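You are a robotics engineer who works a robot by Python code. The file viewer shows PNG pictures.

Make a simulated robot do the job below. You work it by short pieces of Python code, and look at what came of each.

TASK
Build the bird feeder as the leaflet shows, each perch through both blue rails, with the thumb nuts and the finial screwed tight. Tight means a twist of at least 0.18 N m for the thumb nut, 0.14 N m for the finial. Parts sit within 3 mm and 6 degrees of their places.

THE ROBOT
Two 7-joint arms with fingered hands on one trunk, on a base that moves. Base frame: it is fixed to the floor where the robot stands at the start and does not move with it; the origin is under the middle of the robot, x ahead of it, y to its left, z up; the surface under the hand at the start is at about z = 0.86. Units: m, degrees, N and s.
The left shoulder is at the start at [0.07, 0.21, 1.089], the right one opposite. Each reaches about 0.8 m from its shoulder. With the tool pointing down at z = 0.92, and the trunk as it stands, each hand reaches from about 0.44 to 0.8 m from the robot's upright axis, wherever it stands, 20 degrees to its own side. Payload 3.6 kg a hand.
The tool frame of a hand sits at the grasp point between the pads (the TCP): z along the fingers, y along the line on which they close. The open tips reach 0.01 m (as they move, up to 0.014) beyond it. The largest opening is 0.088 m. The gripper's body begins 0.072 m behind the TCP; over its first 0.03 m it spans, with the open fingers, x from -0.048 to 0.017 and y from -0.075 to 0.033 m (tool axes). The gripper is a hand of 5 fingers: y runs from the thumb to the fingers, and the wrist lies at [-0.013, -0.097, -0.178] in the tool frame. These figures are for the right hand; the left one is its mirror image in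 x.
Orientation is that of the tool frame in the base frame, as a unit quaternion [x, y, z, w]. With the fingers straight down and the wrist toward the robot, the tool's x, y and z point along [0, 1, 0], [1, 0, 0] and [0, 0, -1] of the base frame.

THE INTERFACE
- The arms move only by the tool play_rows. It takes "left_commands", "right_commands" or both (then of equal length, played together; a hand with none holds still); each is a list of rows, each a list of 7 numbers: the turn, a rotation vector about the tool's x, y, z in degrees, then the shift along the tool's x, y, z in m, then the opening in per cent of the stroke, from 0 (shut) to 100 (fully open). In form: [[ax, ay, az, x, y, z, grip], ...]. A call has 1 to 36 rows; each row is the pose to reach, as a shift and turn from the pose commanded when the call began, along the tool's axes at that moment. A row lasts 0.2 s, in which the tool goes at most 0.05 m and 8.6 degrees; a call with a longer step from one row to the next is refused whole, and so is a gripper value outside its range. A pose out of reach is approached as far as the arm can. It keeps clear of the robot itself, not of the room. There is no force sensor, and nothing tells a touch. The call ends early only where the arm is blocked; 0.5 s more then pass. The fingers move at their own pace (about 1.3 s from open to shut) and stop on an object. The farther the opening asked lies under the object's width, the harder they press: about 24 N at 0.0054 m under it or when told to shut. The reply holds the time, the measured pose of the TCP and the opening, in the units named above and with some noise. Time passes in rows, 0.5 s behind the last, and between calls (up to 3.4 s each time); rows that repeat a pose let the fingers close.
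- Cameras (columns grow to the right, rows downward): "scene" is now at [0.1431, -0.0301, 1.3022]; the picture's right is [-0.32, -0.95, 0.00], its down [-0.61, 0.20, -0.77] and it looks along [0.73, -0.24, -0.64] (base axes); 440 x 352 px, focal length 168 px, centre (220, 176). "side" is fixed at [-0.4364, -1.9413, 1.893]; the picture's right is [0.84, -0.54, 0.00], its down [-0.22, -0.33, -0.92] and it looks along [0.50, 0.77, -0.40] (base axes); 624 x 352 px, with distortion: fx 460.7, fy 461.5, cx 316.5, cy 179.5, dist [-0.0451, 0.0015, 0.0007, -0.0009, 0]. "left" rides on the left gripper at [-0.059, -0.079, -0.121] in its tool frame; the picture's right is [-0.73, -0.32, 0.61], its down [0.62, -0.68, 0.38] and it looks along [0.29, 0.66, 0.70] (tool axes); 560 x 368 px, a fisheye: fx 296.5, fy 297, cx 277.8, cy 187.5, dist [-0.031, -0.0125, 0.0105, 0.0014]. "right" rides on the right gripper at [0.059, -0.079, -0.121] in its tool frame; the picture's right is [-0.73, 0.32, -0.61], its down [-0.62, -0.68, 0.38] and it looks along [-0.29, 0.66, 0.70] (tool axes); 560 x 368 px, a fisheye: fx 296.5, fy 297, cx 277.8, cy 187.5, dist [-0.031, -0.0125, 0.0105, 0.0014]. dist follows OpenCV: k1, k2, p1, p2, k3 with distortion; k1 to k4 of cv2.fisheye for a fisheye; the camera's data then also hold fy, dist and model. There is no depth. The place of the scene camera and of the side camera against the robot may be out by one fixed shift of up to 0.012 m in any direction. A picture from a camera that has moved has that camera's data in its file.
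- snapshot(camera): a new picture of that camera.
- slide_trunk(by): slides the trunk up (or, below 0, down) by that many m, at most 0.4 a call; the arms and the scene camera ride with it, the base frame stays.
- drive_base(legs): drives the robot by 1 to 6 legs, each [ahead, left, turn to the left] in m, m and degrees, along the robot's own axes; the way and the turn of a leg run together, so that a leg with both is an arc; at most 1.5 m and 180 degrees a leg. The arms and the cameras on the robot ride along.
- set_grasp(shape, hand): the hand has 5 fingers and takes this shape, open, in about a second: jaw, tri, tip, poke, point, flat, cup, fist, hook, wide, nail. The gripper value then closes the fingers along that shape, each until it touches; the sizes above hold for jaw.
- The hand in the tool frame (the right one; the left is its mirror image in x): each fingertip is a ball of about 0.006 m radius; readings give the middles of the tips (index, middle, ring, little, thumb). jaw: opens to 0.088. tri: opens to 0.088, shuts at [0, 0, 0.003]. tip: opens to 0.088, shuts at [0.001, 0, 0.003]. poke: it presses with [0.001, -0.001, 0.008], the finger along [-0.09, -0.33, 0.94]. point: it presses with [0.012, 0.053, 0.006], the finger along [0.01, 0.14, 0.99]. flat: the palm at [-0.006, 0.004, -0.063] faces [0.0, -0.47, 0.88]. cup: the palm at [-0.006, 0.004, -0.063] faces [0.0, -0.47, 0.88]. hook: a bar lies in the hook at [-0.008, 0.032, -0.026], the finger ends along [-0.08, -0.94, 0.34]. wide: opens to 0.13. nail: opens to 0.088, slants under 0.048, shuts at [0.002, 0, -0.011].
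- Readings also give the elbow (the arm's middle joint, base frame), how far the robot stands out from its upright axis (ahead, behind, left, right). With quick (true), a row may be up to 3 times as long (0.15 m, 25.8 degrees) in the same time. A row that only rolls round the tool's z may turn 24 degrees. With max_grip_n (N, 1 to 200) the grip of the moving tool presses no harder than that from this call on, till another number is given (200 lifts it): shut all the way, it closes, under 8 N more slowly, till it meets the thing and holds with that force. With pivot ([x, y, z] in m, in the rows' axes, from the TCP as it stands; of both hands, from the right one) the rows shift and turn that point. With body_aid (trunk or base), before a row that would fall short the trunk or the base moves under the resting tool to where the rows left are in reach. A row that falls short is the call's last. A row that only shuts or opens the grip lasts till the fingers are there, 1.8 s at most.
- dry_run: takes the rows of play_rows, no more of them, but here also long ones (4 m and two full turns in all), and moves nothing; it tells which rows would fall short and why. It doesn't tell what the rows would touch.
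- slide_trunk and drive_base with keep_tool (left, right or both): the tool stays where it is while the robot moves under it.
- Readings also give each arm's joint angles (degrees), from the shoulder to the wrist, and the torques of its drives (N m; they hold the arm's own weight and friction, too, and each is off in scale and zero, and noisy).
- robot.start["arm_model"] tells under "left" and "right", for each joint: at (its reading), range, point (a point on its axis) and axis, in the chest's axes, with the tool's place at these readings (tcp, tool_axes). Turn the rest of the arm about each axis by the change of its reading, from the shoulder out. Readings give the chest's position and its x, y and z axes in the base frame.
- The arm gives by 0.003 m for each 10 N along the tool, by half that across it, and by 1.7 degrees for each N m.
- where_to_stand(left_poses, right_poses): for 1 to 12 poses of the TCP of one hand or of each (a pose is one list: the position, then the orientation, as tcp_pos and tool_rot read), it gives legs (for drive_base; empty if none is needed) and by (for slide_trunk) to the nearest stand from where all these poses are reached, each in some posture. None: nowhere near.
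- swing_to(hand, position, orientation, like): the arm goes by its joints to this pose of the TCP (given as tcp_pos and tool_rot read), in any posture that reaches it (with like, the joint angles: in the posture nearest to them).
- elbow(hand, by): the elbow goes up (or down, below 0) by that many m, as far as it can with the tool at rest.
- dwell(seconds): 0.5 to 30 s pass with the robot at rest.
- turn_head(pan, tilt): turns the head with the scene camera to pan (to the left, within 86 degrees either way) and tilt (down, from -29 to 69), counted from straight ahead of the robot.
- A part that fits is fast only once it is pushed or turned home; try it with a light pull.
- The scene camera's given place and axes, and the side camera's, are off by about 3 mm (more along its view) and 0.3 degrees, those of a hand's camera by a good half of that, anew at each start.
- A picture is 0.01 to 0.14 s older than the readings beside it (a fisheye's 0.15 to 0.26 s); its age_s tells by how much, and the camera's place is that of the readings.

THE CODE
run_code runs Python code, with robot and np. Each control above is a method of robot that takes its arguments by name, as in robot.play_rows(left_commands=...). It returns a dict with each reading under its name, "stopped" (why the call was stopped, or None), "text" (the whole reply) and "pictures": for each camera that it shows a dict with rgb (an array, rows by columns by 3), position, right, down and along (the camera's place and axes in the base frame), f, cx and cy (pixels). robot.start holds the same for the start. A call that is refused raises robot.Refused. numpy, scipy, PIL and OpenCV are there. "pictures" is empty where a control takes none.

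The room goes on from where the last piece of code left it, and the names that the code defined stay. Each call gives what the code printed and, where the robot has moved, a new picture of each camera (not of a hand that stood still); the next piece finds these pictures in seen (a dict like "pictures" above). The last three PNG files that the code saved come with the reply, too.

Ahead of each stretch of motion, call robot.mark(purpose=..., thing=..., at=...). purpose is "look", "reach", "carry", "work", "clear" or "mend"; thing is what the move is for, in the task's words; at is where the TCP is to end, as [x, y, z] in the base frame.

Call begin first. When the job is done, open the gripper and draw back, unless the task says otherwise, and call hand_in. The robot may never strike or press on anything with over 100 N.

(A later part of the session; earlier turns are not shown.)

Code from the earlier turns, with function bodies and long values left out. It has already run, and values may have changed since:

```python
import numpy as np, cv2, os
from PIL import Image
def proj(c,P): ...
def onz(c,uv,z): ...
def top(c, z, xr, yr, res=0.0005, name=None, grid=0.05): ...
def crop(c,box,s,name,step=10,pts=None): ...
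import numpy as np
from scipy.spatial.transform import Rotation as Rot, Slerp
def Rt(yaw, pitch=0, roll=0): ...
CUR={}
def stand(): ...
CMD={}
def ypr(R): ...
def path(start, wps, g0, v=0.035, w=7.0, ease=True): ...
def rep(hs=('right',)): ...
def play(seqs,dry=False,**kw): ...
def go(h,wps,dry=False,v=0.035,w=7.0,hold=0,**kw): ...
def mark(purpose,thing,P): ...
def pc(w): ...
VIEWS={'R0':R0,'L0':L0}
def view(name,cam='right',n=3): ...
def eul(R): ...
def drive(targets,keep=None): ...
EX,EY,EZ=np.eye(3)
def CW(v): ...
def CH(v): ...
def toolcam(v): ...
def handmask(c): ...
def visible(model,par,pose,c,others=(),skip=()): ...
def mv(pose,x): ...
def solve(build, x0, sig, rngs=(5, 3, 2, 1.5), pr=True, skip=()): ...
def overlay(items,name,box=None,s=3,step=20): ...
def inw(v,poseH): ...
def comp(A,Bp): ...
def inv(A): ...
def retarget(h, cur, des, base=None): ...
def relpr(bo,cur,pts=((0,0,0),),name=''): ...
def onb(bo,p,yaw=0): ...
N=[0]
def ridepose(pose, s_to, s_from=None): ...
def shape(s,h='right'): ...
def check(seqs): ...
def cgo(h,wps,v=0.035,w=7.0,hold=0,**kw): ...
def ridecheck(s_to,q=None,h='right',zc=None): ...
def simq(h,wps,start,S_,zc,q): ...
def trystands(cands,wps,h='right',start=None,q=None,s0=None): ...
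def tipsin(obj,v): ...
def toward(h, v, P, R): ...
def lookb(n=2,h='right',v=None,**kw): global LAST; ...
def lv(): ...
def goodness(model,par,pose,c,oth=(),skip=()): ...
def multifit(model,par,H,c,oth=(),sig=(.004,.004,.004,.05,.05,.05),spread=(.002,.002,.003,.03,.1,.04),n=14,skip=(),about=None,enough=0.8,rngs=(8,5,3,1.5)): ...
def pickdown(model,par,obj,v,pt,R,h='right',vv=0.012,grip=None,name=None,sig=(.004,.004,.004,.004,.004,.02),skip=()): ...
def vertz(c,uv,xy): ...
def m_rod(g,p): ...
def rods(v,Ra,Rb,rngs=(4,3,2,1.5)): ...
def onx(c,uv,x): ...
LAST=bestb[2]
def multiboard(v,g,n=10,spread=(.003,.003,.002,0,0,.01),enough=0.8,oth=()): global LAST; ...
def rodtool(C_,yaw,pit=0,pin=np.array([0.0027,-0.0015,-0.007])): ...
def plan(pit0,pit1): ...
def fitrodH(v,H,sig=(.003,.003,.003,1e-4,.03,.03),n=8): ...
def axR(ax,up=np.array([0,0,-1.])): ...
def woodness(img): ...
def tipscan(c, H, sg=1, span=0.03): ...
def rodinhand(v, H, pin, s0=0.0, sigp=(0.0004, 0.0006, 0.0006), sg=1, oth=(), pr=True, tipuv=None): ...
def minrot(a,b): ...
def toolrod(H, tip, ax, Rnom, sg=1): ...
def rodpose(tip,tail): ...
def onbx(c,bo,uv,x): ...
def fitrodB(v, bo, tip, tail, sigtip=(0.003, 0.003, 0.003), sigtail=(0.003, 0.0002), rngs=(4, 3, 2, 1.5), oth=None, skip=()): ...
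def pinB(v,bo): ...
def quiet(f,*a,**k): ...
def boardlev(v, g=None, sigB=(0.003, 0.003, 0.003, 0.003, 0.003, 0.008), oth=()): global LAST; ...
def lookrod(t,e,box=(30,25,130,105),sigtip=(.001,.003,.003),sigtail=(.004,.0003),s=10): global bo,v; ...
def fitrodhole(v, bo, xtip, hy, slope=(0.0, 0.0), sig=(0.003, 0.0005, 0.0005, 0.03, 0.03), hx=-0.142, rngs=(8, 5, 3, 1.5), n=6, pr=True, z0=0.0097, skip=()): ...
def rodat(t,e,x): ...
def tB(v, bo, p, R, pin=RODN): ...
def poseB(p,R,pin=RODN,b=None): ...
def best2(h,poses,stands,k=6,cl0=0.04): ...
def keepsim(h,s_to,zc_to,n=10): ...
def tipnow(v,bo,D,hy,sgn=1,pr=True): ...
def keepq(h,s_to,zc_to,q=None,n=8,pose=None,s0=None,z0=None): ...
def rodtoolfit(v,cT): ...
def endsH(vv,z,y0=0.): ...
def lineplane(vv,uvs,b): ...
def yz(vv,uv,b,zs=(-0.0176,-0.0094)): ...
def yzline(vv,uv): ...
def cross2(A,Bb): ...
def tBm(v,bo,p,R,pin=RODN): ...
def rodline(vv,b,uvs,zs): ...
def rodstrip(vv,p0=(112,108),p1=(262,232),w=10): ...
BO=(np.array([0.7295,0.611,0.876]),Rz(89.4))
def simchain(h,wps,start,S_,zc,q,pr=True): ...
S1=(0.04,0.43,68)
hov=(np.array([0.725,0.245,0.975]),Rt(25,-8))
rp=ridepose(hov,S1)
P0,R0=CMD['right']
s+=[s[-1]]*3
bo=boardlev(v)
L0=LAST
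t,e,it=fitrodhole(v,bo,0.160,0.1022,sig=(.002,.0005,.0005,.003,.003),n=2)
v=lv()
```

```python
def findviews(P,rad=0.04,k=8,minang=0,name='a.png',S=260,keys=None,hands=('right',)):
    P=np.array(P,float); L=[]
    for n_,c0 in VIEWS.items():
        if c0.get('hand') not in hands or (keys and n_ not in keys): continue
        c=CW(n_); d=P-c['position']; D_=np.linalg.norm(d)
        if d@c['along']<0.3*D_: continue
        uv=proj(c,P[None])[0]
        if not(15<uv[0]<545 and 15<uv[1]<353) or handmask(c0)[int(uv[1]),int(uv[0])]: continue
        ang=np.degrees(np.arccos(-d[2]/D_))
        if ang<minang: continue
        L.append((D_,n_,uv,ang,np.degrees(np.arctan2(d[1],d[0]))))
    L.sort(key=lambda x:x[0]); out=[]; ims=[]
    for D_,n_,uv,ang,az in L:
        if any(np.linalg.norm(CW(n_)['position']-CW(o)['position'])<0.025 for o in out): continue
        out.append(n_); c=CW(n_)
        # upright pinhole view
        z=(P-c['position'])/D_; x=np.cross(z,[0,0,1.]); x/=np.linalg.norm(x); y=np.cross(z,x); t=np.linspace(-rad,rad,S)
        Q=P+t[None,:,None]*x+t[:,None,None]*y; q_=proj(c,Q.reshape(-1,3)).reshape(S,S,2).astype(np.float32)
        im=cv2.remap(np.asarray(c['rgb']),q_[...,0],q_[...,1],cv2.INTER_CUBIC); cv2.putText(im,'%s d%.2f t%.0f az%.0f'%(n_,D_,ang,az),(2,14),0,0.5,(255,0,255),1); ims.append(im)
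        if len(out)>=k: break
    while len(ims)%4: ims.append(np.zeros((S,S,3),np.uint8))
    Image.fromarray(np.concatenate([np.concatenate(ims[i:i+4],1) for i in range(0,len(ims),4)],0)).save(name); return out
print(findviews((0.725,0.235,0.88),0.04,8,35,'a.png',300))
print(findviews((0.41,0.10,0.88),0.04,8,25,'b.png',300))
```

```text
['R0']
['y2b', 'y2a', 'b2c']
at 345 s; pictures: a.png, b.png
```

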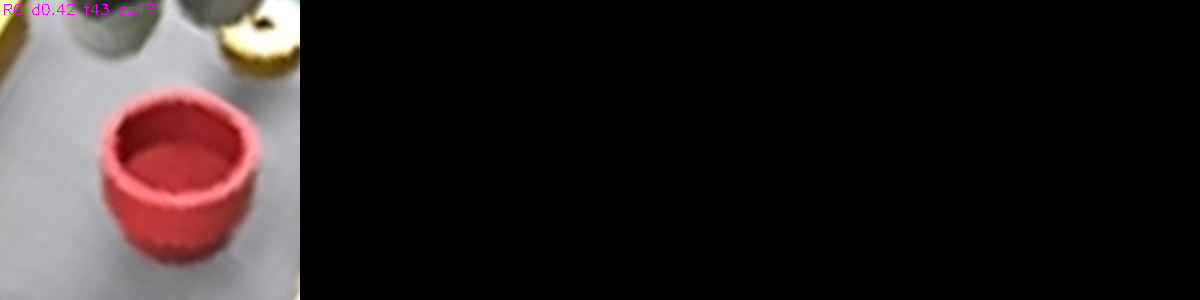

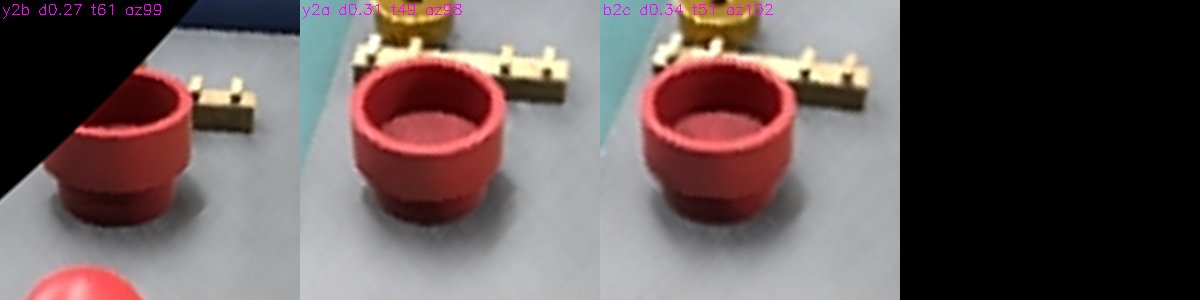

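```python
def arc(g,c,r,n,cond):
    t=(np.arange(n)*2*np.pi/n)[:,None]; rad=np.cos(t)*EX+np.sin(t)*EY; X=np.array(c,float)+r*rad; d=g.cam-X; d/=np.linalg.norm(d,axis=1,keepdims=True)
    g.add(X,np.cross(EZ,rad),cond(X,d,rad))
def crossr(X,d,z): 
    Q=X+d*((z-X[:,2])/d[:,2])[:,None]; return np.hypot(Q[:,0],Q[:,1])
def m_cup(g,p):
    R,ri,h,hf,rf,fl=p['R'],p['ri'],p['h'],p['hf'],p['rf'],p['fl']
    g.cur='top'; g.circle((0,0,h),R,n=32); g.circle((0,0,h),ri,n=28)
    g.cur='sh'; arc(g,(0,0,hf),R,32,lambda X,d,r:(d*r).sum(1)>0.1)
    g.cur='foot'; arc(g,(0,0,0),rf,28,lambda X,d,r:((d*r).sum(1)>0.1)&(crossr(X,d,hf)>R+0.0005))
    g.cur='floor'; arc(g,(0,0,fl),ri,28,lambda X,d,r:crossr(X,d,h)<ri-0.001)
    g.cur='side'
    if np.hypot(*g.cam[:2])>R*2: g.sil((0,0,hf),(0,0,h),R,4)
    else: g.add(np.zeros((8,3)),EZ,False)
PC=dict(R=0.02,ri=0.0165,h=0.032,hf=0.015,rf=0.016,fl=0.018)
ZM=0.8665
def fitmulti(model,par,keys,pose,vs,sigk=0.002,sigp=(.005,.005,.0005,0,0,0),sigv=(.002,.002,.002),rngs=(6,4,3,2,1.5),skip=(),pr=True):
    # one pose, shape keys, and a small shift per view
    nk=len(keys)
    def build(x):
        p=dict(par); p.update({k:par[k]+x[6+i] for i,k in enumerate(keys)}); po=mv(pose,x[:6])
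        return [(model,p,(po[0]+x[6+nk+3*j:9+nk+3*j],po[1]),CW(v_),[]) for j,v_ in enumerate(vs)]
    sig=list(sigp)+[sigk]*nk+list(sigv)*len(vs)
    x,sd=solve(build,np.zeros(len(sig)),sig,rngs,pr,skip); it=build(x)
    if pr: print({k:(round(it[0][1][k]*1000,1),round(sd[6+i]*1000,1)) for i,k in enumerate(keys)},mv(pose,x[:6])[0].round(4),eul(mv(pose,x[:6])[1]).round(1),'shifts',(x[6+nk:]*1000).round(1))
    return it[0][1],mv(pose,x[:6]),it
def tiles(its,name,S=360,pad=12):
    ims=[]
    for it in its:
        it=it if isinstance(it,list) else [it]
        U=np.concatenate([visible(*i)[0][visible(*i)[2]] for i in it]); c0=(U.min(0)+U.max(0))/2; r=int((U.max(0)-U.min(0)).max()/2+pad); s=S/(2*r)
        box=(int(c0[0])-r,int(c0[1])-r,int(c0[0])+r,int(c0[1])+r)
        M=np.array([[s,0,-box[0]*s],[0,s,-box[1]*s]]); im=cv2.warpAffine(np.asarray(it[0][3]['rgb']),M,(S,S),flags=cv2.INTER_CUBIC)
        for p in U: cv2.circle(im,(int(round((p[0]-box[0])*s*8)),int(round((p[1]-box[1])*s*8))),9,(0,255,255),-1,cv2.LINE_AA,3)
        ims.append(im)
    Image.fromarray(np.concatenate(ims,1)).save(name)
PC,cupA,it=fitmulti(m_cup,PC,['R','ri','h','hf','rf','fl'],(np.array([0.405,0.10,ZM]),np.eye(3)),['y2a','b2c'])
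tiles(it,'a.png',450)
c=CW(v); g=onz(c,np.array([214,284.]),ZM+PC['h']); print(g)
PC,cupB,it=fitmulti(m_cup,PC,['R','ri'],(np.array([g[0],g[1],ZM]),np.eye(3)),[v],sigv=(0,0,0))
tiles(it,'b.png',450)
```

```text
fit n/med px: [(101, 0.1), (102, 0.18)]
{'R': (np.float64(19.9), np.float64(0.2)), 'ri': (np.float64(16.7), np.float64(0.2)), 'h': (np.float64(30.8), np.float64(0.5)), 'hf': (np.float64(14.8), np.float64(0.6)), 'rf': (np.float64(14.1), np.float64(0.5)), 'fl': (np.float64(14.4), np.float64(0.6))} [0.4033 0.098  0.8665] [0. 0. 0.] shifts [ 1.1  0.4 -0.6 -1.3 -0.7 -0.2]
[0.71203649 0.22452745 0.89729642]
   fit n/med px: [(91, 0.51)]
{'R': (np.float64(18.3), np.float64(0.1)), 'ri': (np.float64(17.9), np.float64(0.1))} [0.7128 0.2243 0.8665] [0. 0. 0.] shifts [0. 0. 0.]
at 345 s; pictures: a.png, b.png
```

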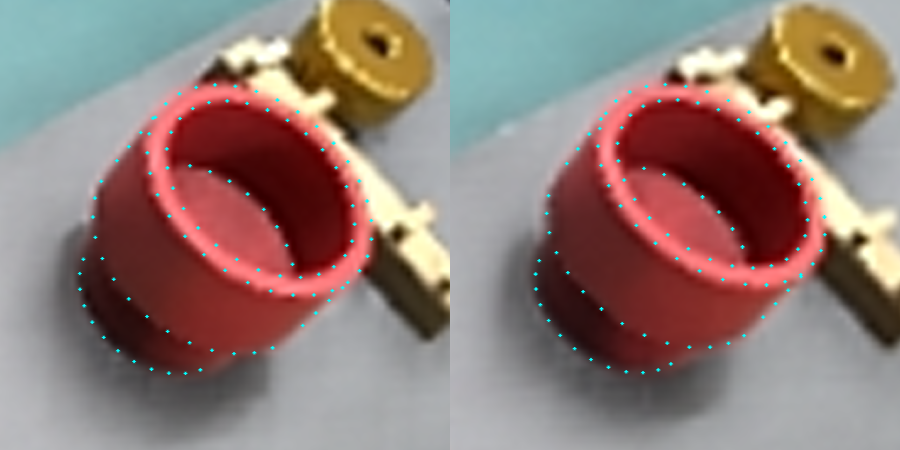

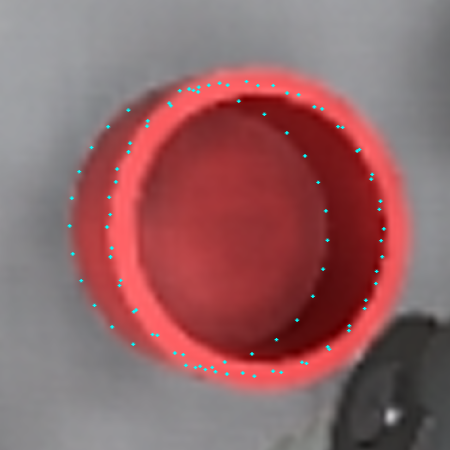

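```python
PC=dict(R=0.0199,ri=0.0167,h=0.0305,hf=0.0145,rf=0.0150,fl=0.0145)
cupB,gd=multifit(m_cup,PC,(np.array([0.714,0.224,ZM]),np.eye(3)),CW(v),sig=(.004,.004,.002,0,0,0),spread=(.002,.002,0,0,0,0),rngs=(4,3,2,1.5),enough=0.9); print(cupB[0],gd)
p2,cupB,it=fitmulti(m_cup,PC,['R','ri','h','fl'],cupB,[v],sigv=(0,0,0),sigk=0.0005,rngs=(2,1.5),sigp=(.003,.003,.002,0,0,0))
tiles(it,'b.png',450)
top(CW(v),0.88,(0.62,0.82),(0.12,0.30),0.00025,'a.png',0.02)
```

```text
[0.71440688 0.22326299 0.8667617 ] 0.8461538461538461
   fit n/med px: [(91, 0.16)]
{'R': (np.float64(19.8), np.float64(0.2)), 'ri': (np.float64(16.6), np.float64(0.2)), 'h': (np.float64(30.8), np.float64(0.4)), 'fl': (np.float64(13.9), np.float64(0.4))} [0.7142 0.2234 0.8669] [0. 0. 0.] shifts [0. 0. 0.]
at 345 s; pictures: b.png, a.png
```

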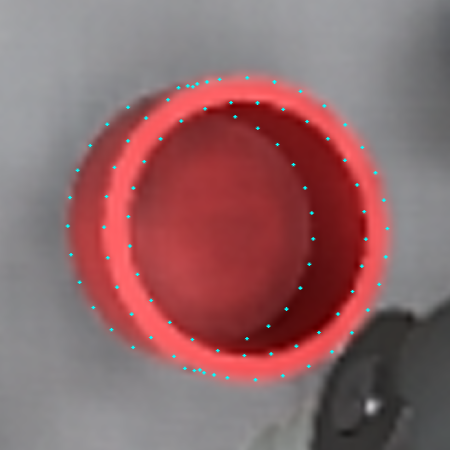

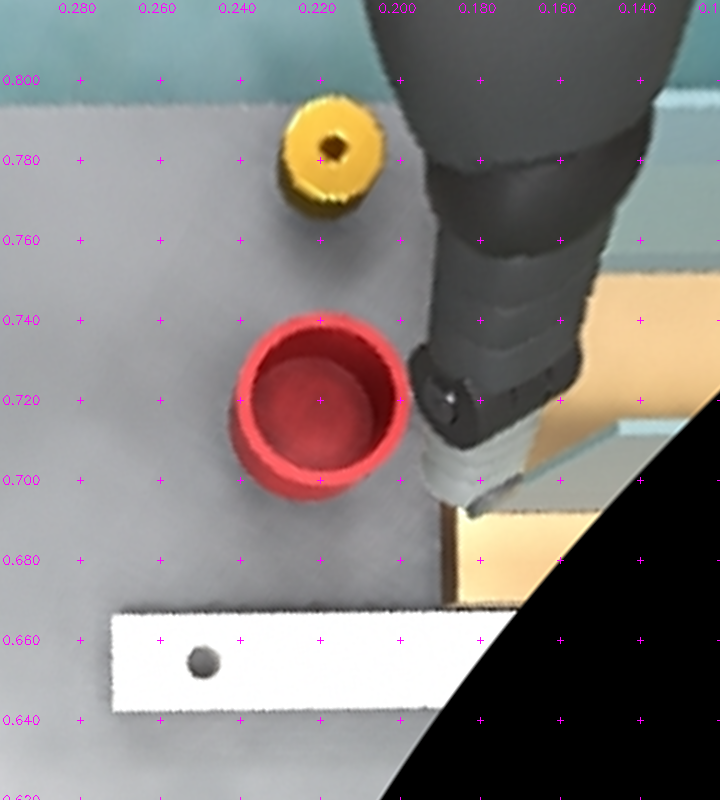

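```python
Rg=Rt(12,0,-9); Pg=cupB[0]*[1,1,0]+[0,0,ZM+0.0145+0.0145]
w=toward('right',v,Pg,Rg); w1=(w[0]+[0,0.004,0.04],w[1])
q=np.array(CUR['right_joint angles']); S=stand(); zc=CUR['chest position'][2]
wps=[(w1[0],w1[1],pc(0.058)),(w[0],w[1],pc(0.058),0.012)]
q1=simchain('right',wps,CMD['right'],S,zc,q)
simchain('right',[(w[0]+[0,0.01,0.06],w[1],0),(np.array([0.731,0.723,0.96]),Rg,0),(np.array([0.731,0.723,0.89]),Rg,0)],w,S,zc,q1)
mark('reach','red cup',w[0])
cgo('right',wps,v=0.02,hold=3,max_grip_n=12)
N[0]+=1; v=lv(); view(v,'right',3)
cupB,gd=multifit(m_cup,PC,cupB,CW(v),sig=(.003,.003,.002,0,0,0),spread=(.002,.002,0.001,0,0,0),rngs=(5,3,2,1.5),enough=0.85); print(cupB[0],gd)
print(tipsin(cupB,v))
overlay([(m_cup,PC,cupB,CW(v),[])],'a.png',(150,120,420,368),3,50)
```

```text
[0.712 0.225 0.937] [12.  0. -9.] [  81.  138. -117.  100.   52.  -26.   43.] [9, 0.089, 'panes', 0.0]
     [0.712 0.221 0.897] [12.  0. -9.] [  88.  137. -125.   95.   47.  -25.   45.] [9, 0.052, 'panes', 0.0]
     [0.712 0.231 0.957] [12.  0. -9.] [  77.  139. -114.  102.   55.  -28.   43.] [8, 0.081, 'panes', 0.0]
     [0.731 0.723 0.96 ] [12.  0. -9.] [  91.   65. -115.   80.   54.  -67.   83.] [10, 0.059, 'leaf', 0.0001]
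     [0.731 0.723 0.89 ] [12.  0. -9.] [  82.   60. -117.   72.   52.  -58.   89.] [19, 0.044, 'leaf', 0.0]
right P [0.7133 0.2247 0.8955] ypr [12.06  0.15 -9.26] err mm [ 1.5  3.2 -1.4] open 0.0575 
   q [89.2, 137.6, -124.8, 95.7, 46.4, -25.2, 43.9] tq [-5.65, 0.06, 5.13, -0.41, -0.12, 0.25, 0.13] elbow [0.388 0.139 1.244] clear {'panes': 0.052, 'table': 0.115}
   stand [ 0.038  0.433 67.7  ] chest z 1.2569 t 347.0
[0.71591218 0.22519527 0.86611504] 0.8292682926829268
tips in part frame [[31.6, 14.2, 24.6], [34.0, 0.4, 27.7], [-36.1, -6.9, 25.7]] tcp [-1.7  0.3 28.9]
((array([-0.00166439,  0.00027677,  0.0289424 ]), array([[-0.21007674,  0.97711194,  0.03346674],
       [ 0.96475998,  0.21272564, -0.1548741 ],
       [-0.15844857, -0.00024807, -0.9873672 ]])), array([[ 0.03164198,  0.01416724,  0.0245503 ],
       [ 0.03402969,  0.00038293,  0.02770489],
       [-0.00526185, -0.0151083 ,  0.07761968],
       [-0.00415823, -0.02298953,  0.08497007],
       [-0.03611969, -0.00693496,  0.0256648 ]]))
at 347 s; pictures: scene, right, side, a.png
```

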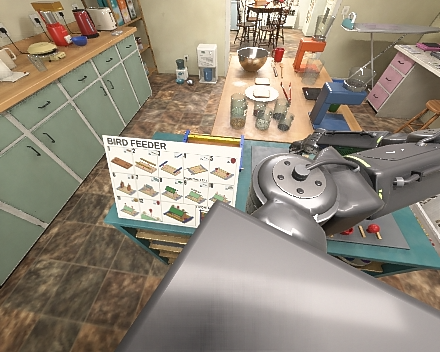

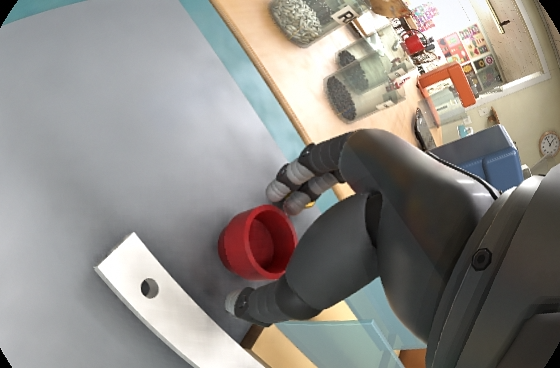

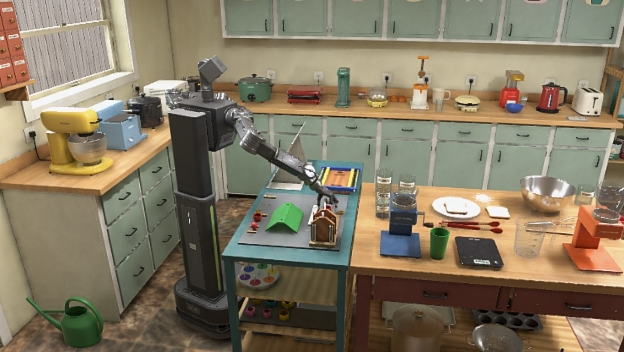

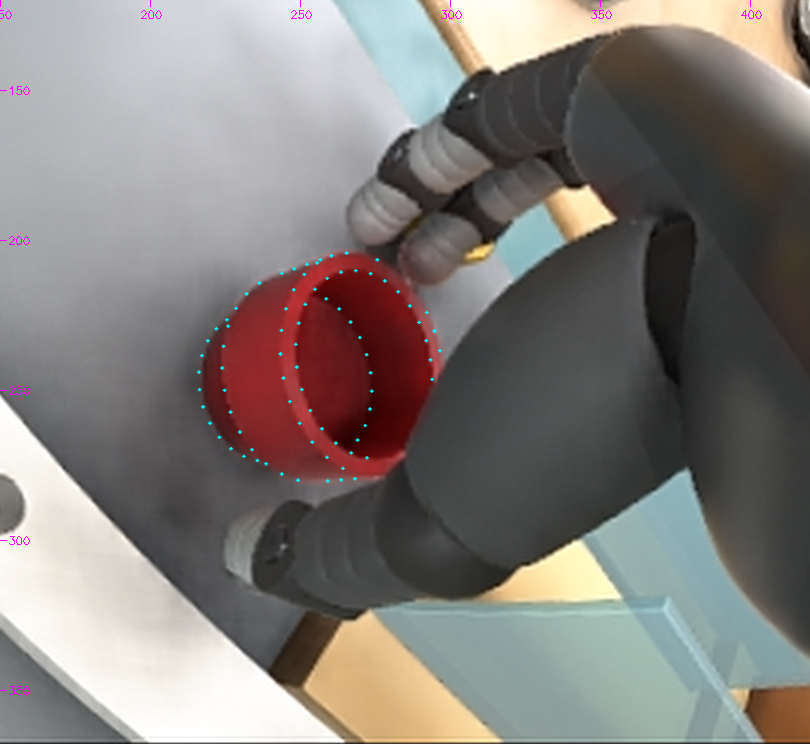

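```python
P0,R0=CMD['right']; P1=P0+[0.001,0,-0.001]
s=[(P1,R0,0)]*7
play({'right':s},max_grip_n=12)
mark('carry','red cup',onb(BO,(0.112,0,0.015))[0])
cgo('right',[(P1+[0,0.001,0.012],R0,0,0.006),(P1+[0,0.02,0.06],R0,0,0.02)],hold=3,max_grip_n=12)
H0=comp(inv(toolcam(v)),cupB)
N[0]+=1; v=lv(); view(v,'right',3)
Hc,gd=multifit(m_cup,PC,H0,CH(v),sig=(.003,.003,.003,.08,.08,0.0001),spread=(.002,.002,0.002,.05,.05,0),rngs=(5,3,2,1.5),enough=0.85)
cur=inw(v,Hc); print(Hc[0].round(4),gd,'axis world',cur[1][:,2].round(3)); tipsin(cur,v)
overlay([(m_cup,PC,Hc,CH(v),[])],'a.png',(180,150,340,310),5,50)
```

```text
right P [0.7142 0.2258 0.8962] ypr [12.06  0.15 -9.26] err mm [1.4 4.4 0.3] open 0.0334 
   q [89.4, 137.4, -125.0, 95.5, 46.4, -25.1, 43.9] tq [-5.54, -0.15, 5.35, -0.38, -0.13, 0.29, 0.12] elbow [0.387 0.137 1.244] clear {'panes': 0.051, 'table': 0.114}
   stand [ 0.038  0.433 67.7  ] chest z 1.2569 t 349.0
right P [0.7148 0.2427 0.9552] ypr [12.06  0.15 -9.26] err mm [ 2.   1.3 -0.7] open 0.0303 
   q [79.4, 139.0, -113.6, 103.5, 53.0, -29.9, 43.6] tq [-5.5, 1.9, 5.19, -0.81, -0.19, 0.37, 0.08] elbow [0.387 0.137 1.284] clear {'panes': 0.111}
   stand [ 0.038  0.433 67.7  ] chest z 1.2569 t 351.3
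[ 0.0022 -0.      0.0306] 0.8125 axis world [-0.003  0.039  0.999]
tips in part frame [[18.8, 12.3, 26.3], [21.4, -1.4, 28.9], [-24.3, -4.2, 27.4]] tcp [-0.5  1.5 30.7]
at 351 s; pictures: scene, right, side, a.png
```

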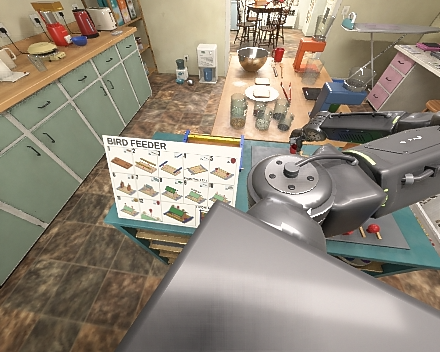

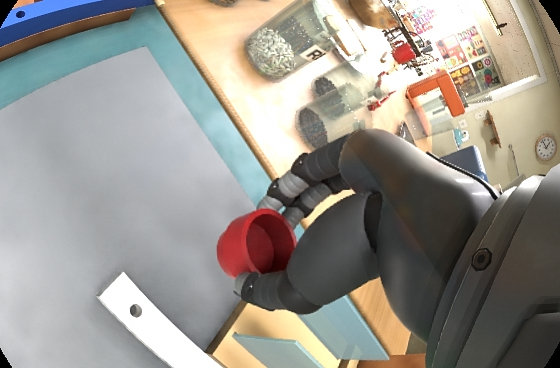

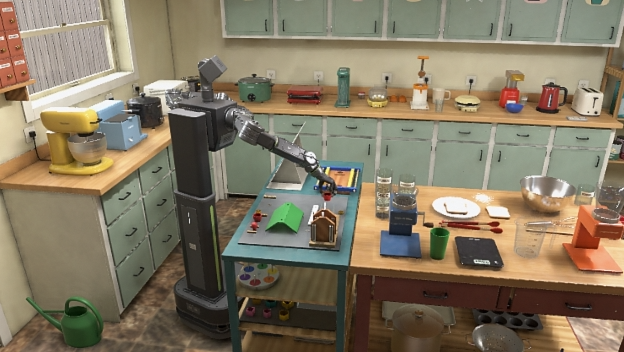

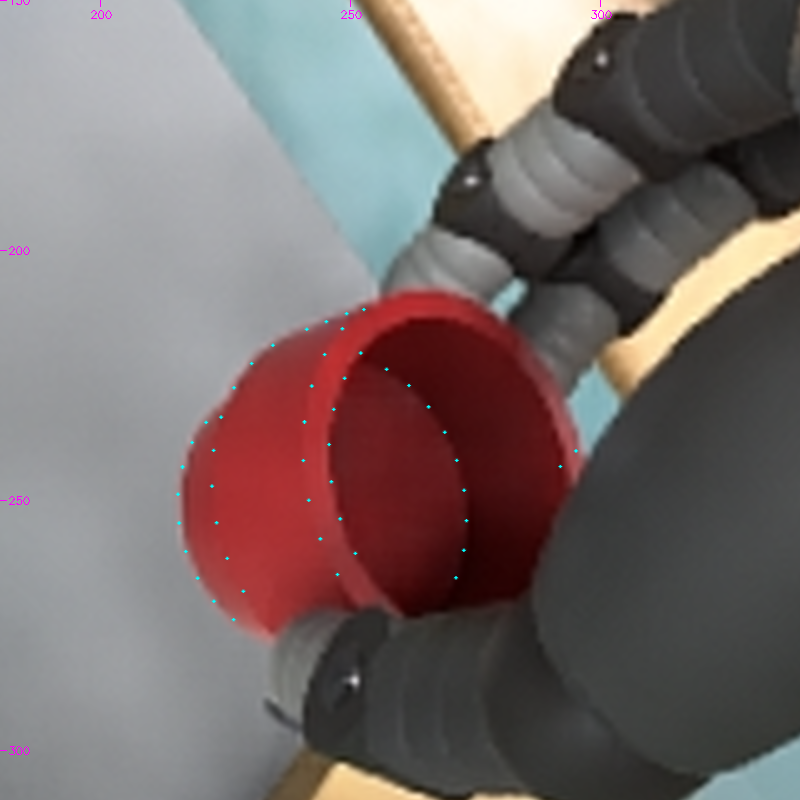

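```python
def setmask(vv,polys):
    c=VIEWS[vv]; m=np.zeros(c['rgb'].shape[:2],np.uint8)
    for p in polys: cv2.fillPoly(m,[np.array(p,np.int32)],1)
    c['mask2']=m
def colmask(vv,fn,box,dil=3):
    # keep the usual hand mask, but free the places whose colour belongs to the held part (and a rim around them)
    c=VIEWS[vv]; c.pop('mask',None); m=handmask(c).copy(); img=np.asarray(c['rgb']).astype(float); k=fn(img).astype(np.uint8)
    bb=np.zeros_like(k); bb[box[1]:box[3],box[0]:box[2]]=1; k=k*bb
    k=cv2.morphologyEx(k,cv2.MORPH_CLOSE,np.ones((3,3),np.uint8)); k=cv2.dilate(k,np.ones((dil,dil),np.uint8)); m[k>0]=0; c['mask']=m
isred=lambda i:(i[...,0]>i[...,1]*1.6+8)&(i[...,0]>i[...,2]*1.5+8)
def fitcupH(vv,H0):
    colmask(vv,isred,(200,190,310,300))
    H,gd=multifit(m_cup,PC,H0,CH(vv),sig=(.003,.003,.003,.08,.08,0.0001),spread=(.001,.001,0.002,.04,.04,0),rngs=(4,3,2,1.5),enough=0.85,n=8)
    cur=inw(vv,H); print(vv,'cup in hand',(H[0]*1000).round(1),'axis world',cur[1][:,2].round(3),'good %.2f'%gd); tipsin(cur,vv); return H,cur
Hc,cur=fitcupH(v,Hc)
N[0]+=1; v=lv(); view(v,'right',3)
Hc,cur=fitcupH(v,Hc)
overlay([(m_cup,PC,Hc,CH(v),[])],'a.png',(180,150,340,310),5,50)
```

```text
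v92 cup in hand [ 2.5 -0.1 29.5] axis world [-0.02   0.035  0.999] good 0.81
tips in part frame [[19.4, 11.9, 24.8], [22.0, -1.8, 27.4], [-23.7, -4.5, 26.7]] tcp [ 0.2  1.2 29.6]
v93 cup in hand [ 2.5 -0.3 29.3] axis world [-0.019  0.037  0.999] good 0.83
tips in part frame [[19.6, 11.8, 24.7], [22.1, -1.8, 27.3], [-23.5, -4.6, 26.5]] tcp [ 0.3  1.1 29.4]
at 351 s; pictures: a.png
```

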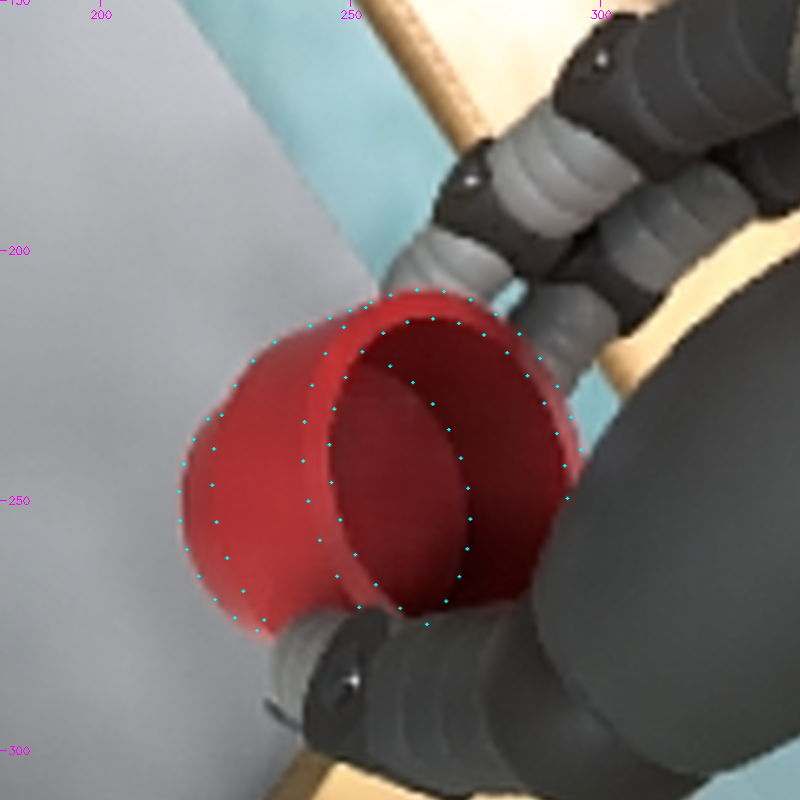

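```python
def upright(cur,P): 
    return np.array(P,float),minrot(cur[1][:,2],EZ)@cur[1]
hole=onb(BO,(0.112,0,0))[0]
w1=retarget('right',cur,upright(cur,hole+[0,-0.03,0.05])); w2=retarget('right',cur,upright(cur,hole+[0,-0.003,0.024]))
q=np.array(CUR['right_joint angles']); S=stand(); zc=CUR['chest position'][2]
wps=[(w1[0],w1[1],0),(w2[0],w2[1],0,0.012)]
simchain('right',wps,CMD['right'],S,zc,q)
cgo('right',wps,v=0.03,hold=4,max_grip_n=12)
N[0]+=1; v=lv(); view(v,'right',3)
Hc,cur=fitcupH(v,Hc); bo=boardlev(v); rel=relpr(bo,cur)
overlay(LAST+[(m_cup,PC,Hc,CH(v),[])],'a.png',(0,60,420,368),3,50)
```

```text
[0.728 0.693 0.956] [12. -1. -7.] [  94.   71. -118.   86.   52.  -65.   85.] [11, 0.059, 'leaf', 0.0001]
     [0.728 0.72  0.93 ] [12. -1. -7.] [  90.   65. -118.   79.   53.  -61.   87.] [17, 0.061, 'leaf', 0.0002]
right P [0.7294 0.7234 0.9299] ypr [12.31 -0.62 -6.69] err mm [ 1.6  3.1 -0.3] open 0.0306 
   q [88.4, 65.6, -115.9, 80.5, 52.2, -61.8, 87.3] tq [11.15, 0.45, 4.94, -0.78, -0.44, 0.01, 0.14] elbow [0.57  0.456 1.239] clear {'leaf': 0.063}
   stand [ 0.038  0.433 67.7  ] chest z 1.2564 t 356.6
v94 cup in hand [ 2.6 -1.1 28.3] axis world [0.006 0.014 1.   ] good 0.71
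tips in part frame [[20.4, 11.4, 24.0], [22.9, -2.3, 26.3], [-22.7, -5.1, 25.3]] tcp [ 1.1  0.6 28.4]
   board [0.7296 0.61   0.8761] [89.58 -0.08  0.05] good 0.88 n 296
 rel mm [[113.15, 1.87, 24.31]] ypr [-89.49   0.3   -0.89]
at 357 s; pictures: scene, right, side, a.png
```

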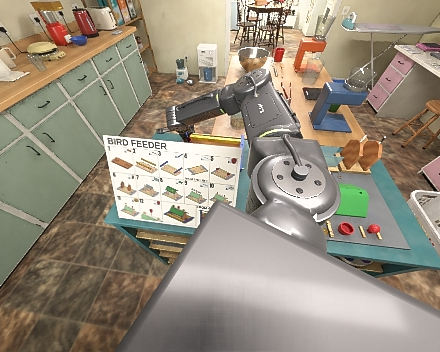

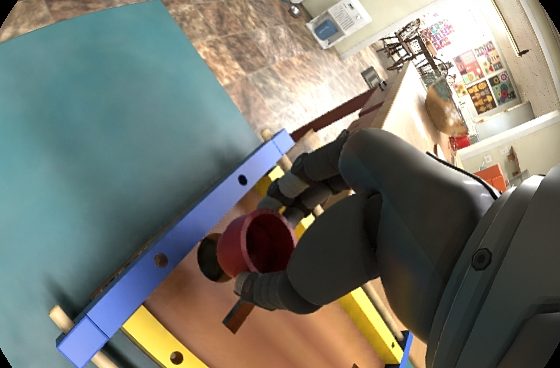

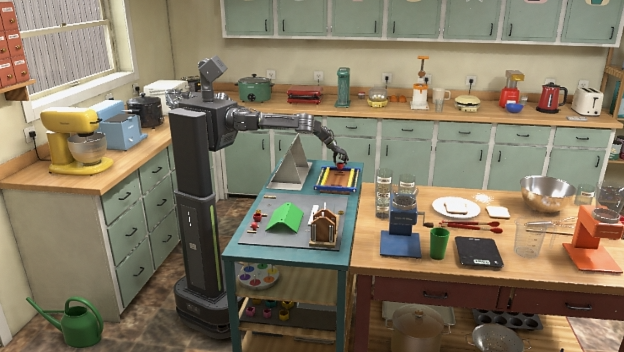

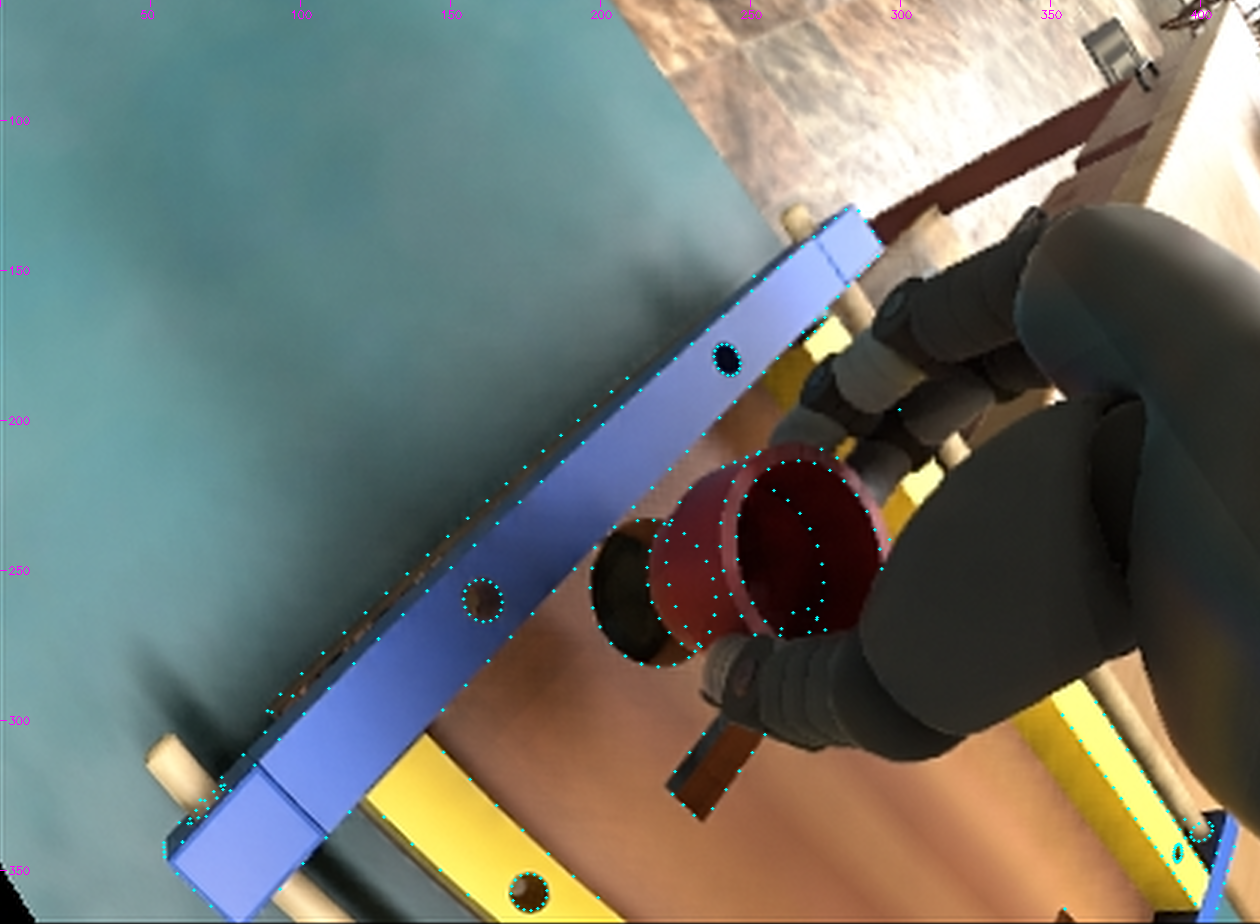

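```python
t,e,it=fitrodhole(v,bo,0.161,0.1022,sig=(.002,.0005,.0005,.003,.003),n=3)
t,e,it2=fitrodhole(v,bo,0.160,-0.1022,sig=(.002,.0005,.0005,.003,.003),n=3)
H93,_=quiet(fitcupH,'v93',Hc)
print(goodness(m_cup,PC,H93,CH(v)),goodness(m_cup,PC,Hc,CH(v)))
cur=inw(v,H93); rel=relpr(bo,cur)
a=overlay(it,None,(35,290,105,360),7,10); b=overlay([(m_cup,PC,H93,CH(v),[])],None,(205,195,303,293),5,20)
Image.fromarray(np.concatenate([a,b],1)).save('a.png')
```

```text
v94 tip [160.6 101.9   9.7] tail [-159.4  102.2    9.7] in hole [-0. -0.] slopes deg [-0.05 -0.  ] sd [0.2 0.4 0.5] [0.09 0.17] good 0.89
v94 tip [ 159.2 -101.9    9.6] tail [-160.8 -102.3    9.7] in hole [-0.  0.] slopes deg [ 0.06 -0.02] sd [0.3 0.4 0.4] [0.15 0.13] good 0.90
0.5882352941176471 0.7121212121212122
 rel mm [[113.14, 1.02, 23.39]] ypr [-89.45   0.07   0.11]
at 357 s; pictures: a.png
```

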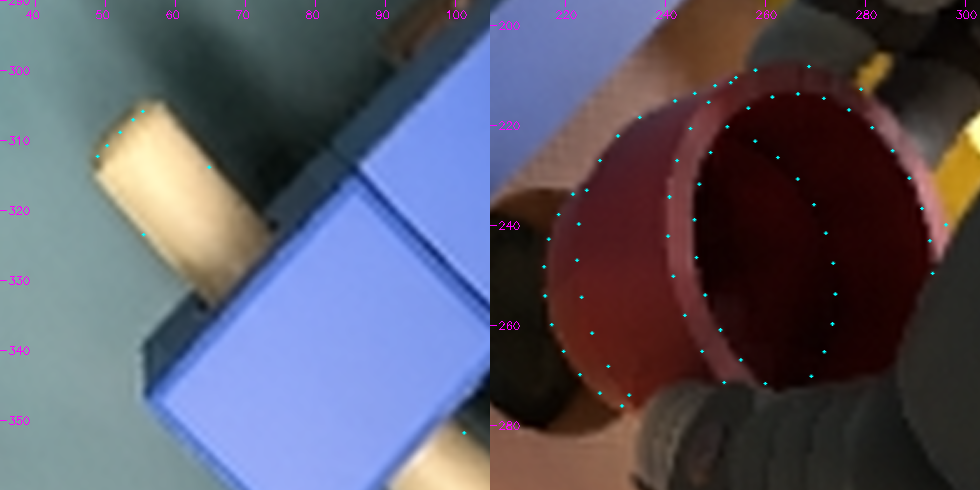

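```python
P0,R0=CMD['right']
d=bo[1]@np.array([-0.0011,-0.0014,-0.021])
go('right',[(P0+d,R0,0,0.008)],hold=4,max_grip_n=12)
N[0]+=1; v=lv(); view(v,'right',3)
Hc,cur=fitcupH(v,Hc); bo=boardlev(v); rel=relpr(bo,cur); relpr(bo,inw(v,H93))
overlay(LAST+[(m_cup,PC,Hc,CH(v),[])],'a.png',(150,160,330,320),6,50)
```

```text
right P [0.7309 0.7237 0.9085] ypr [12.31 -0.62 -6.69] err mm [ 1.7  4.5 -0.7] open 0.0301 
   q [85.4, 64.1, -115.9, 78.0, 51.5, -59.2, 88.7] tq [11.54, 0.82, 4.7, -1.06, -0.41, 0.0, 0.1] elbow [0.565 0.461 1.233] clear {'leaf': 0.057}
   stand [ 0.038  0.433 67.7  ] chest z 1.2564 t 358.5
v95 cup in hand [ 2.7 -1.1 28.3] axis world [0.006 0.016 1.   ] good 0.79
tips in part frame [[20.3, 11.3, 24.0], [23.7, -2.3, 26.6], [-22.5, -4.2, 26.0]] tcp [ 1.1  0.5 28.4]
   board [0.7292 0.6105 0.8756] [89.58 -0.01 -0.02] good 0.91 n 229
 rel mm [[112.45, 0.23, 3.68]] ypr [-89.52   0.36  -0.91]
 rel mm [[112.41, -0.6, 2.74]] ypr [-89.47   0.1    0.15]
at 359 s; pictures: scene, right, side, a.png
```

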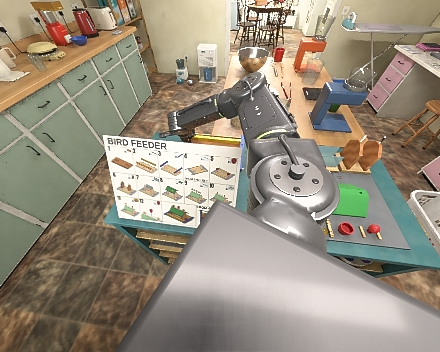

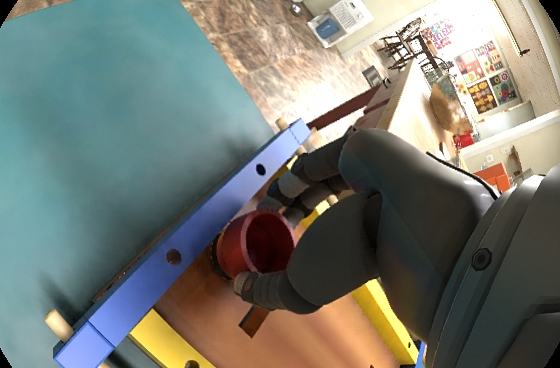

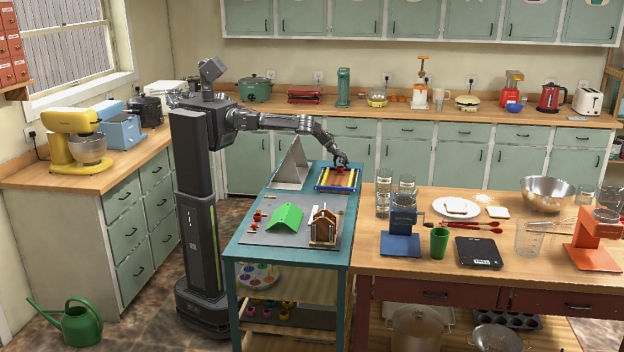

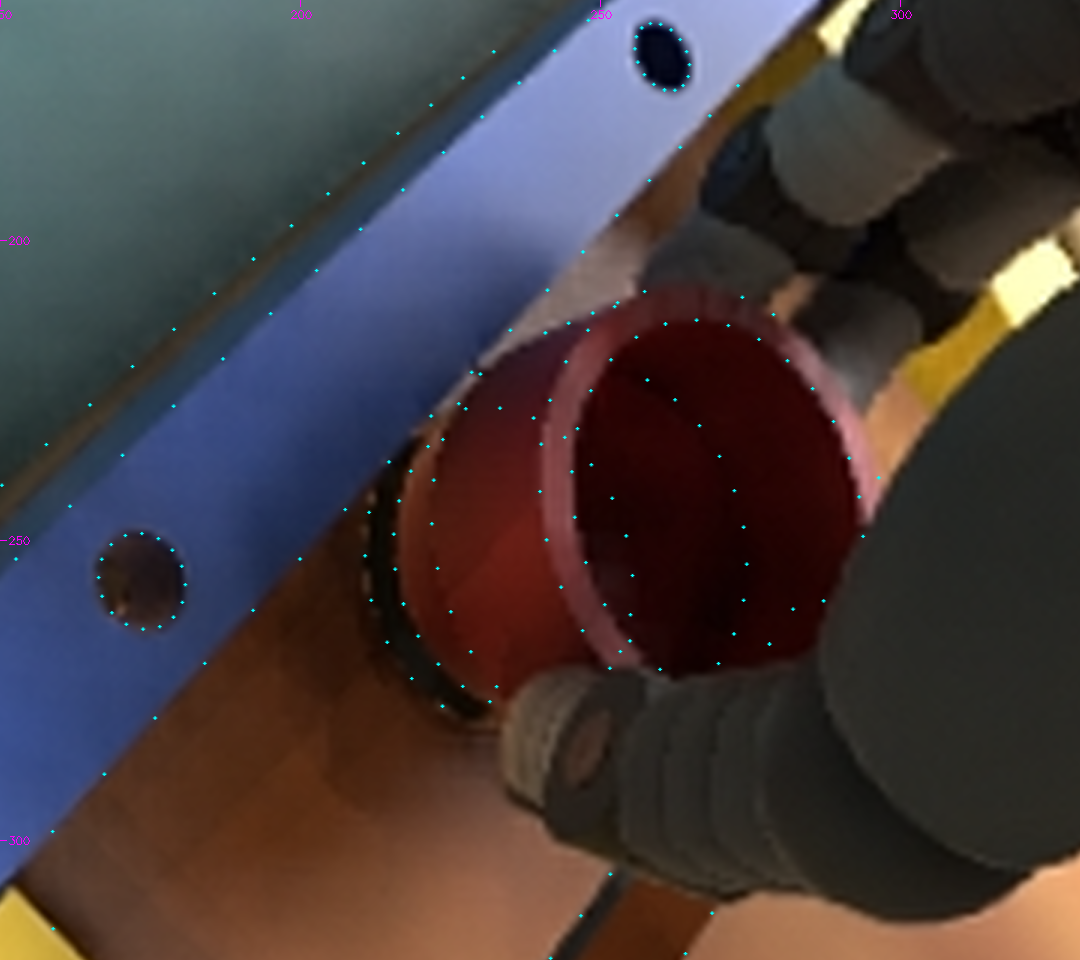

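```python
P0,R0=CMD['right']
d=bo[1]@np.array([-0.0009,0.0,-0.0182])
go('right',[(P0+d,R0,0,0.003)],hold=4,max_grip_n=12)
N[0]+=1; v=lv(); view(v,'right',3)
Hc,cur=fitcupH(v,Hc); bo=boardlev(v); rel=relpr(bo,cur)
overlay(LAST+[(m_cup,PC,Hc,CH(v),[])],'a.png',(150,160,330,320),6,50)
```

```text
right P [0.7317 0.7211 0.8919] ypr [12.15 -0.61 -6.69] err mm [2.5 2.8 0.9] open 0.0307 
   q [83.7, 62.6, -117.6, 75.9, 51.2, -56.6, 90.7] tq [10.26, -0.23, 4.24, -0.29, -0.03, 0.27, 0.22] elbow [0.565 0.466 1.226] clear {'leaf': 0.052, 'table': 0.115}
   stand [ 0.038  0.433 67.7  ] chest z 1.2602 t 361.2
v96 cup in hand [ 3.7 -1.6 25.5] axis world [-0.035  0.07   0.997] good 0.39
tips in part frame [[21.4, 10.6, 22.0], [24.7, -3.9, 21.7], [-19.2, -6.7, 24.5]] tcp [ 2.8 -2.1 25.6]
   board [0.7313 0.6106 0.8757] [89.96 -0.07 -0.13] good 0.81 n 160
 rel mm [[111.44, 0.99, -10.98]] ypr [-89.69  -1.87  -4.11]
at 361 s; pictures: scene, right, side, a.png
```

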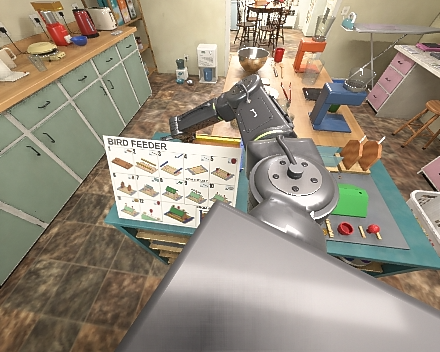

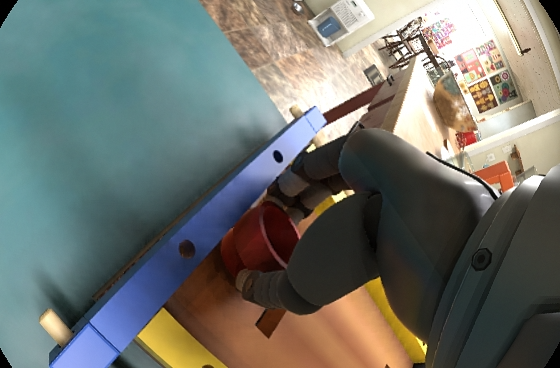

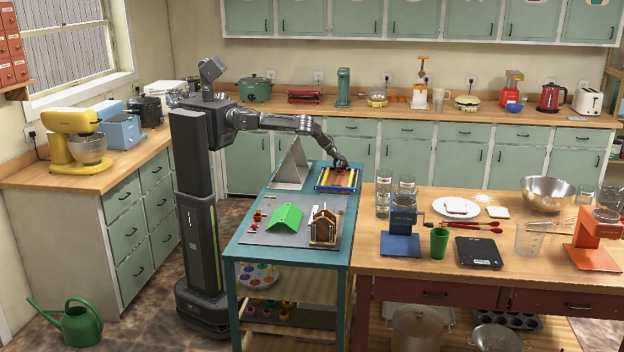

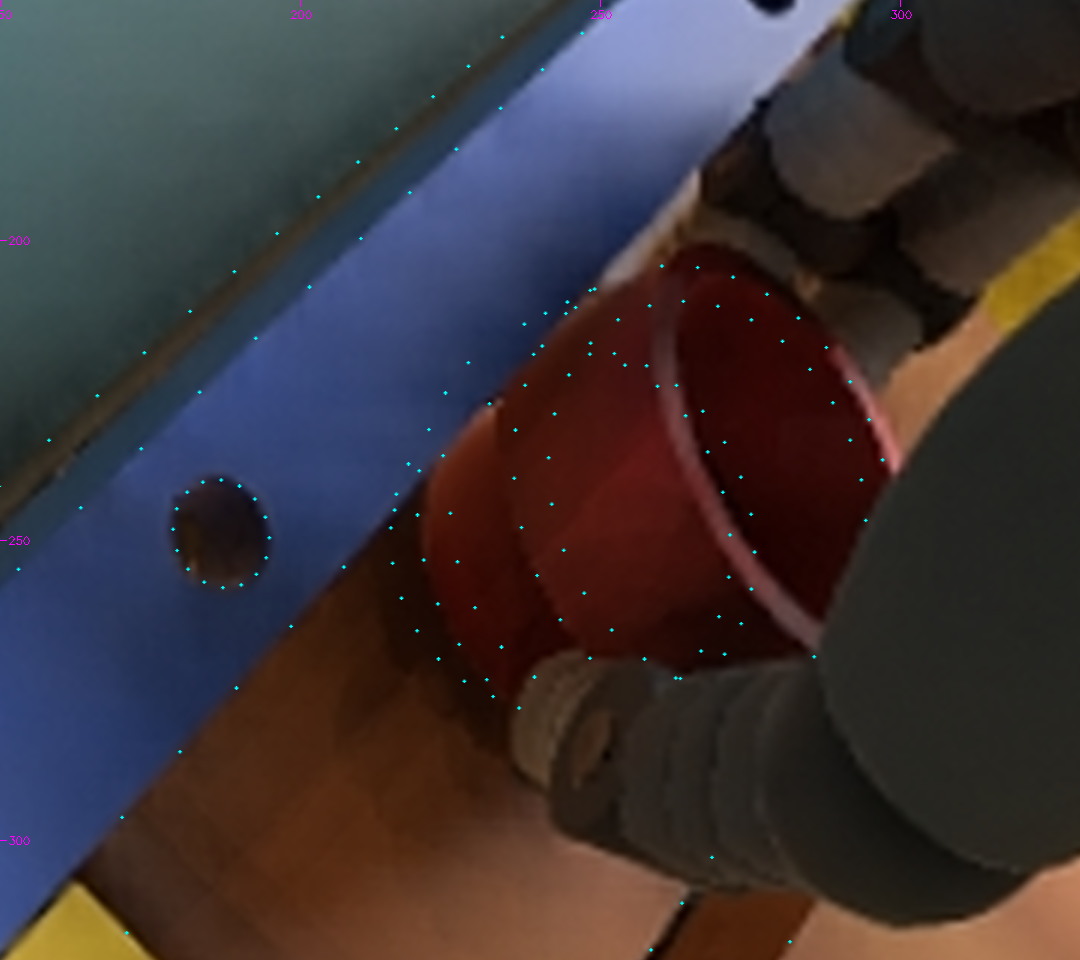

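```python
c=VIEWS[v]; c.pop('mask',None); m=np.zeros((368,560),np.uint8)
cv2.fillPoly(m,[np.array([(233,278),(240,267),(262,269),(286,266),(288,250),(300,232),(330,200),(560,200),(560,368),(233,368)],np.int32)],1); c['mask']=m
best=[]
for ax in ((0.3,0,0),(0.3,0.2,0),(0.2,0.3,0),(0.3,-0.1,0),(0.4,0.1,0),(0.15,0.15,0)):
    Rr=Rot.from_rotvec(ax).as_matrix(); ctr=bo[0]+bo[1]@[0.112,0,0.013]
    g0=(ctr-Rr@[0,0,0.02],Rr)
    p,gd=multifit(m_cup,PC,g0,CW(v),sig=(.005,.005,.005,.15,.15,0.0001),spread=(.002,.002,0.003,.05,.05,0),rngs=(6,4,3,2,1.5),enough=0.85,n=6,skip=('floor',))
    best.append((gd,p)); print(round(gd,2),((p[0]-bo[0])@bo[1]*1000).round(1),(p[1][:,2]@bo[1]).round(3))
gd,p=max(best,key=lambda x:x[0])
im=overlay([(m_cup,PC,p,CW(v),[])],None,(190,180,320,310),8,50)
Image.fromarray((255*(im/255.)**0.6).astype(np.uint8)).save('a.png')
tipsin(bo,v)
```

```text
0.52 [112.9   4.4  -6.4] [-0.116 -0.29   0.95 ]
0.82 [111.8   6.4  -4.7] [-0.003 -0.349  0.937]
0.82 [111.7   6.4  -4.7] [-0.002 -0.349  0.937]
0.47 [112.9   4.2  -6.7] [-0.119 -0.287  0.951]
0.44 [116.2   0.8  -8.9] [-0.168 -0.253  0.953]
0.82 [111.7   6.4  -4.8] [-0.002 -0.348  0.937]
tips in part frame [[123.7, -19.6, 10.9], [109.2, -23.0, 11.8], [106.4, 21.0, 13.3]] tcp [111.2  -1.   14.8]
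at 361 s; pictures: a.png
```

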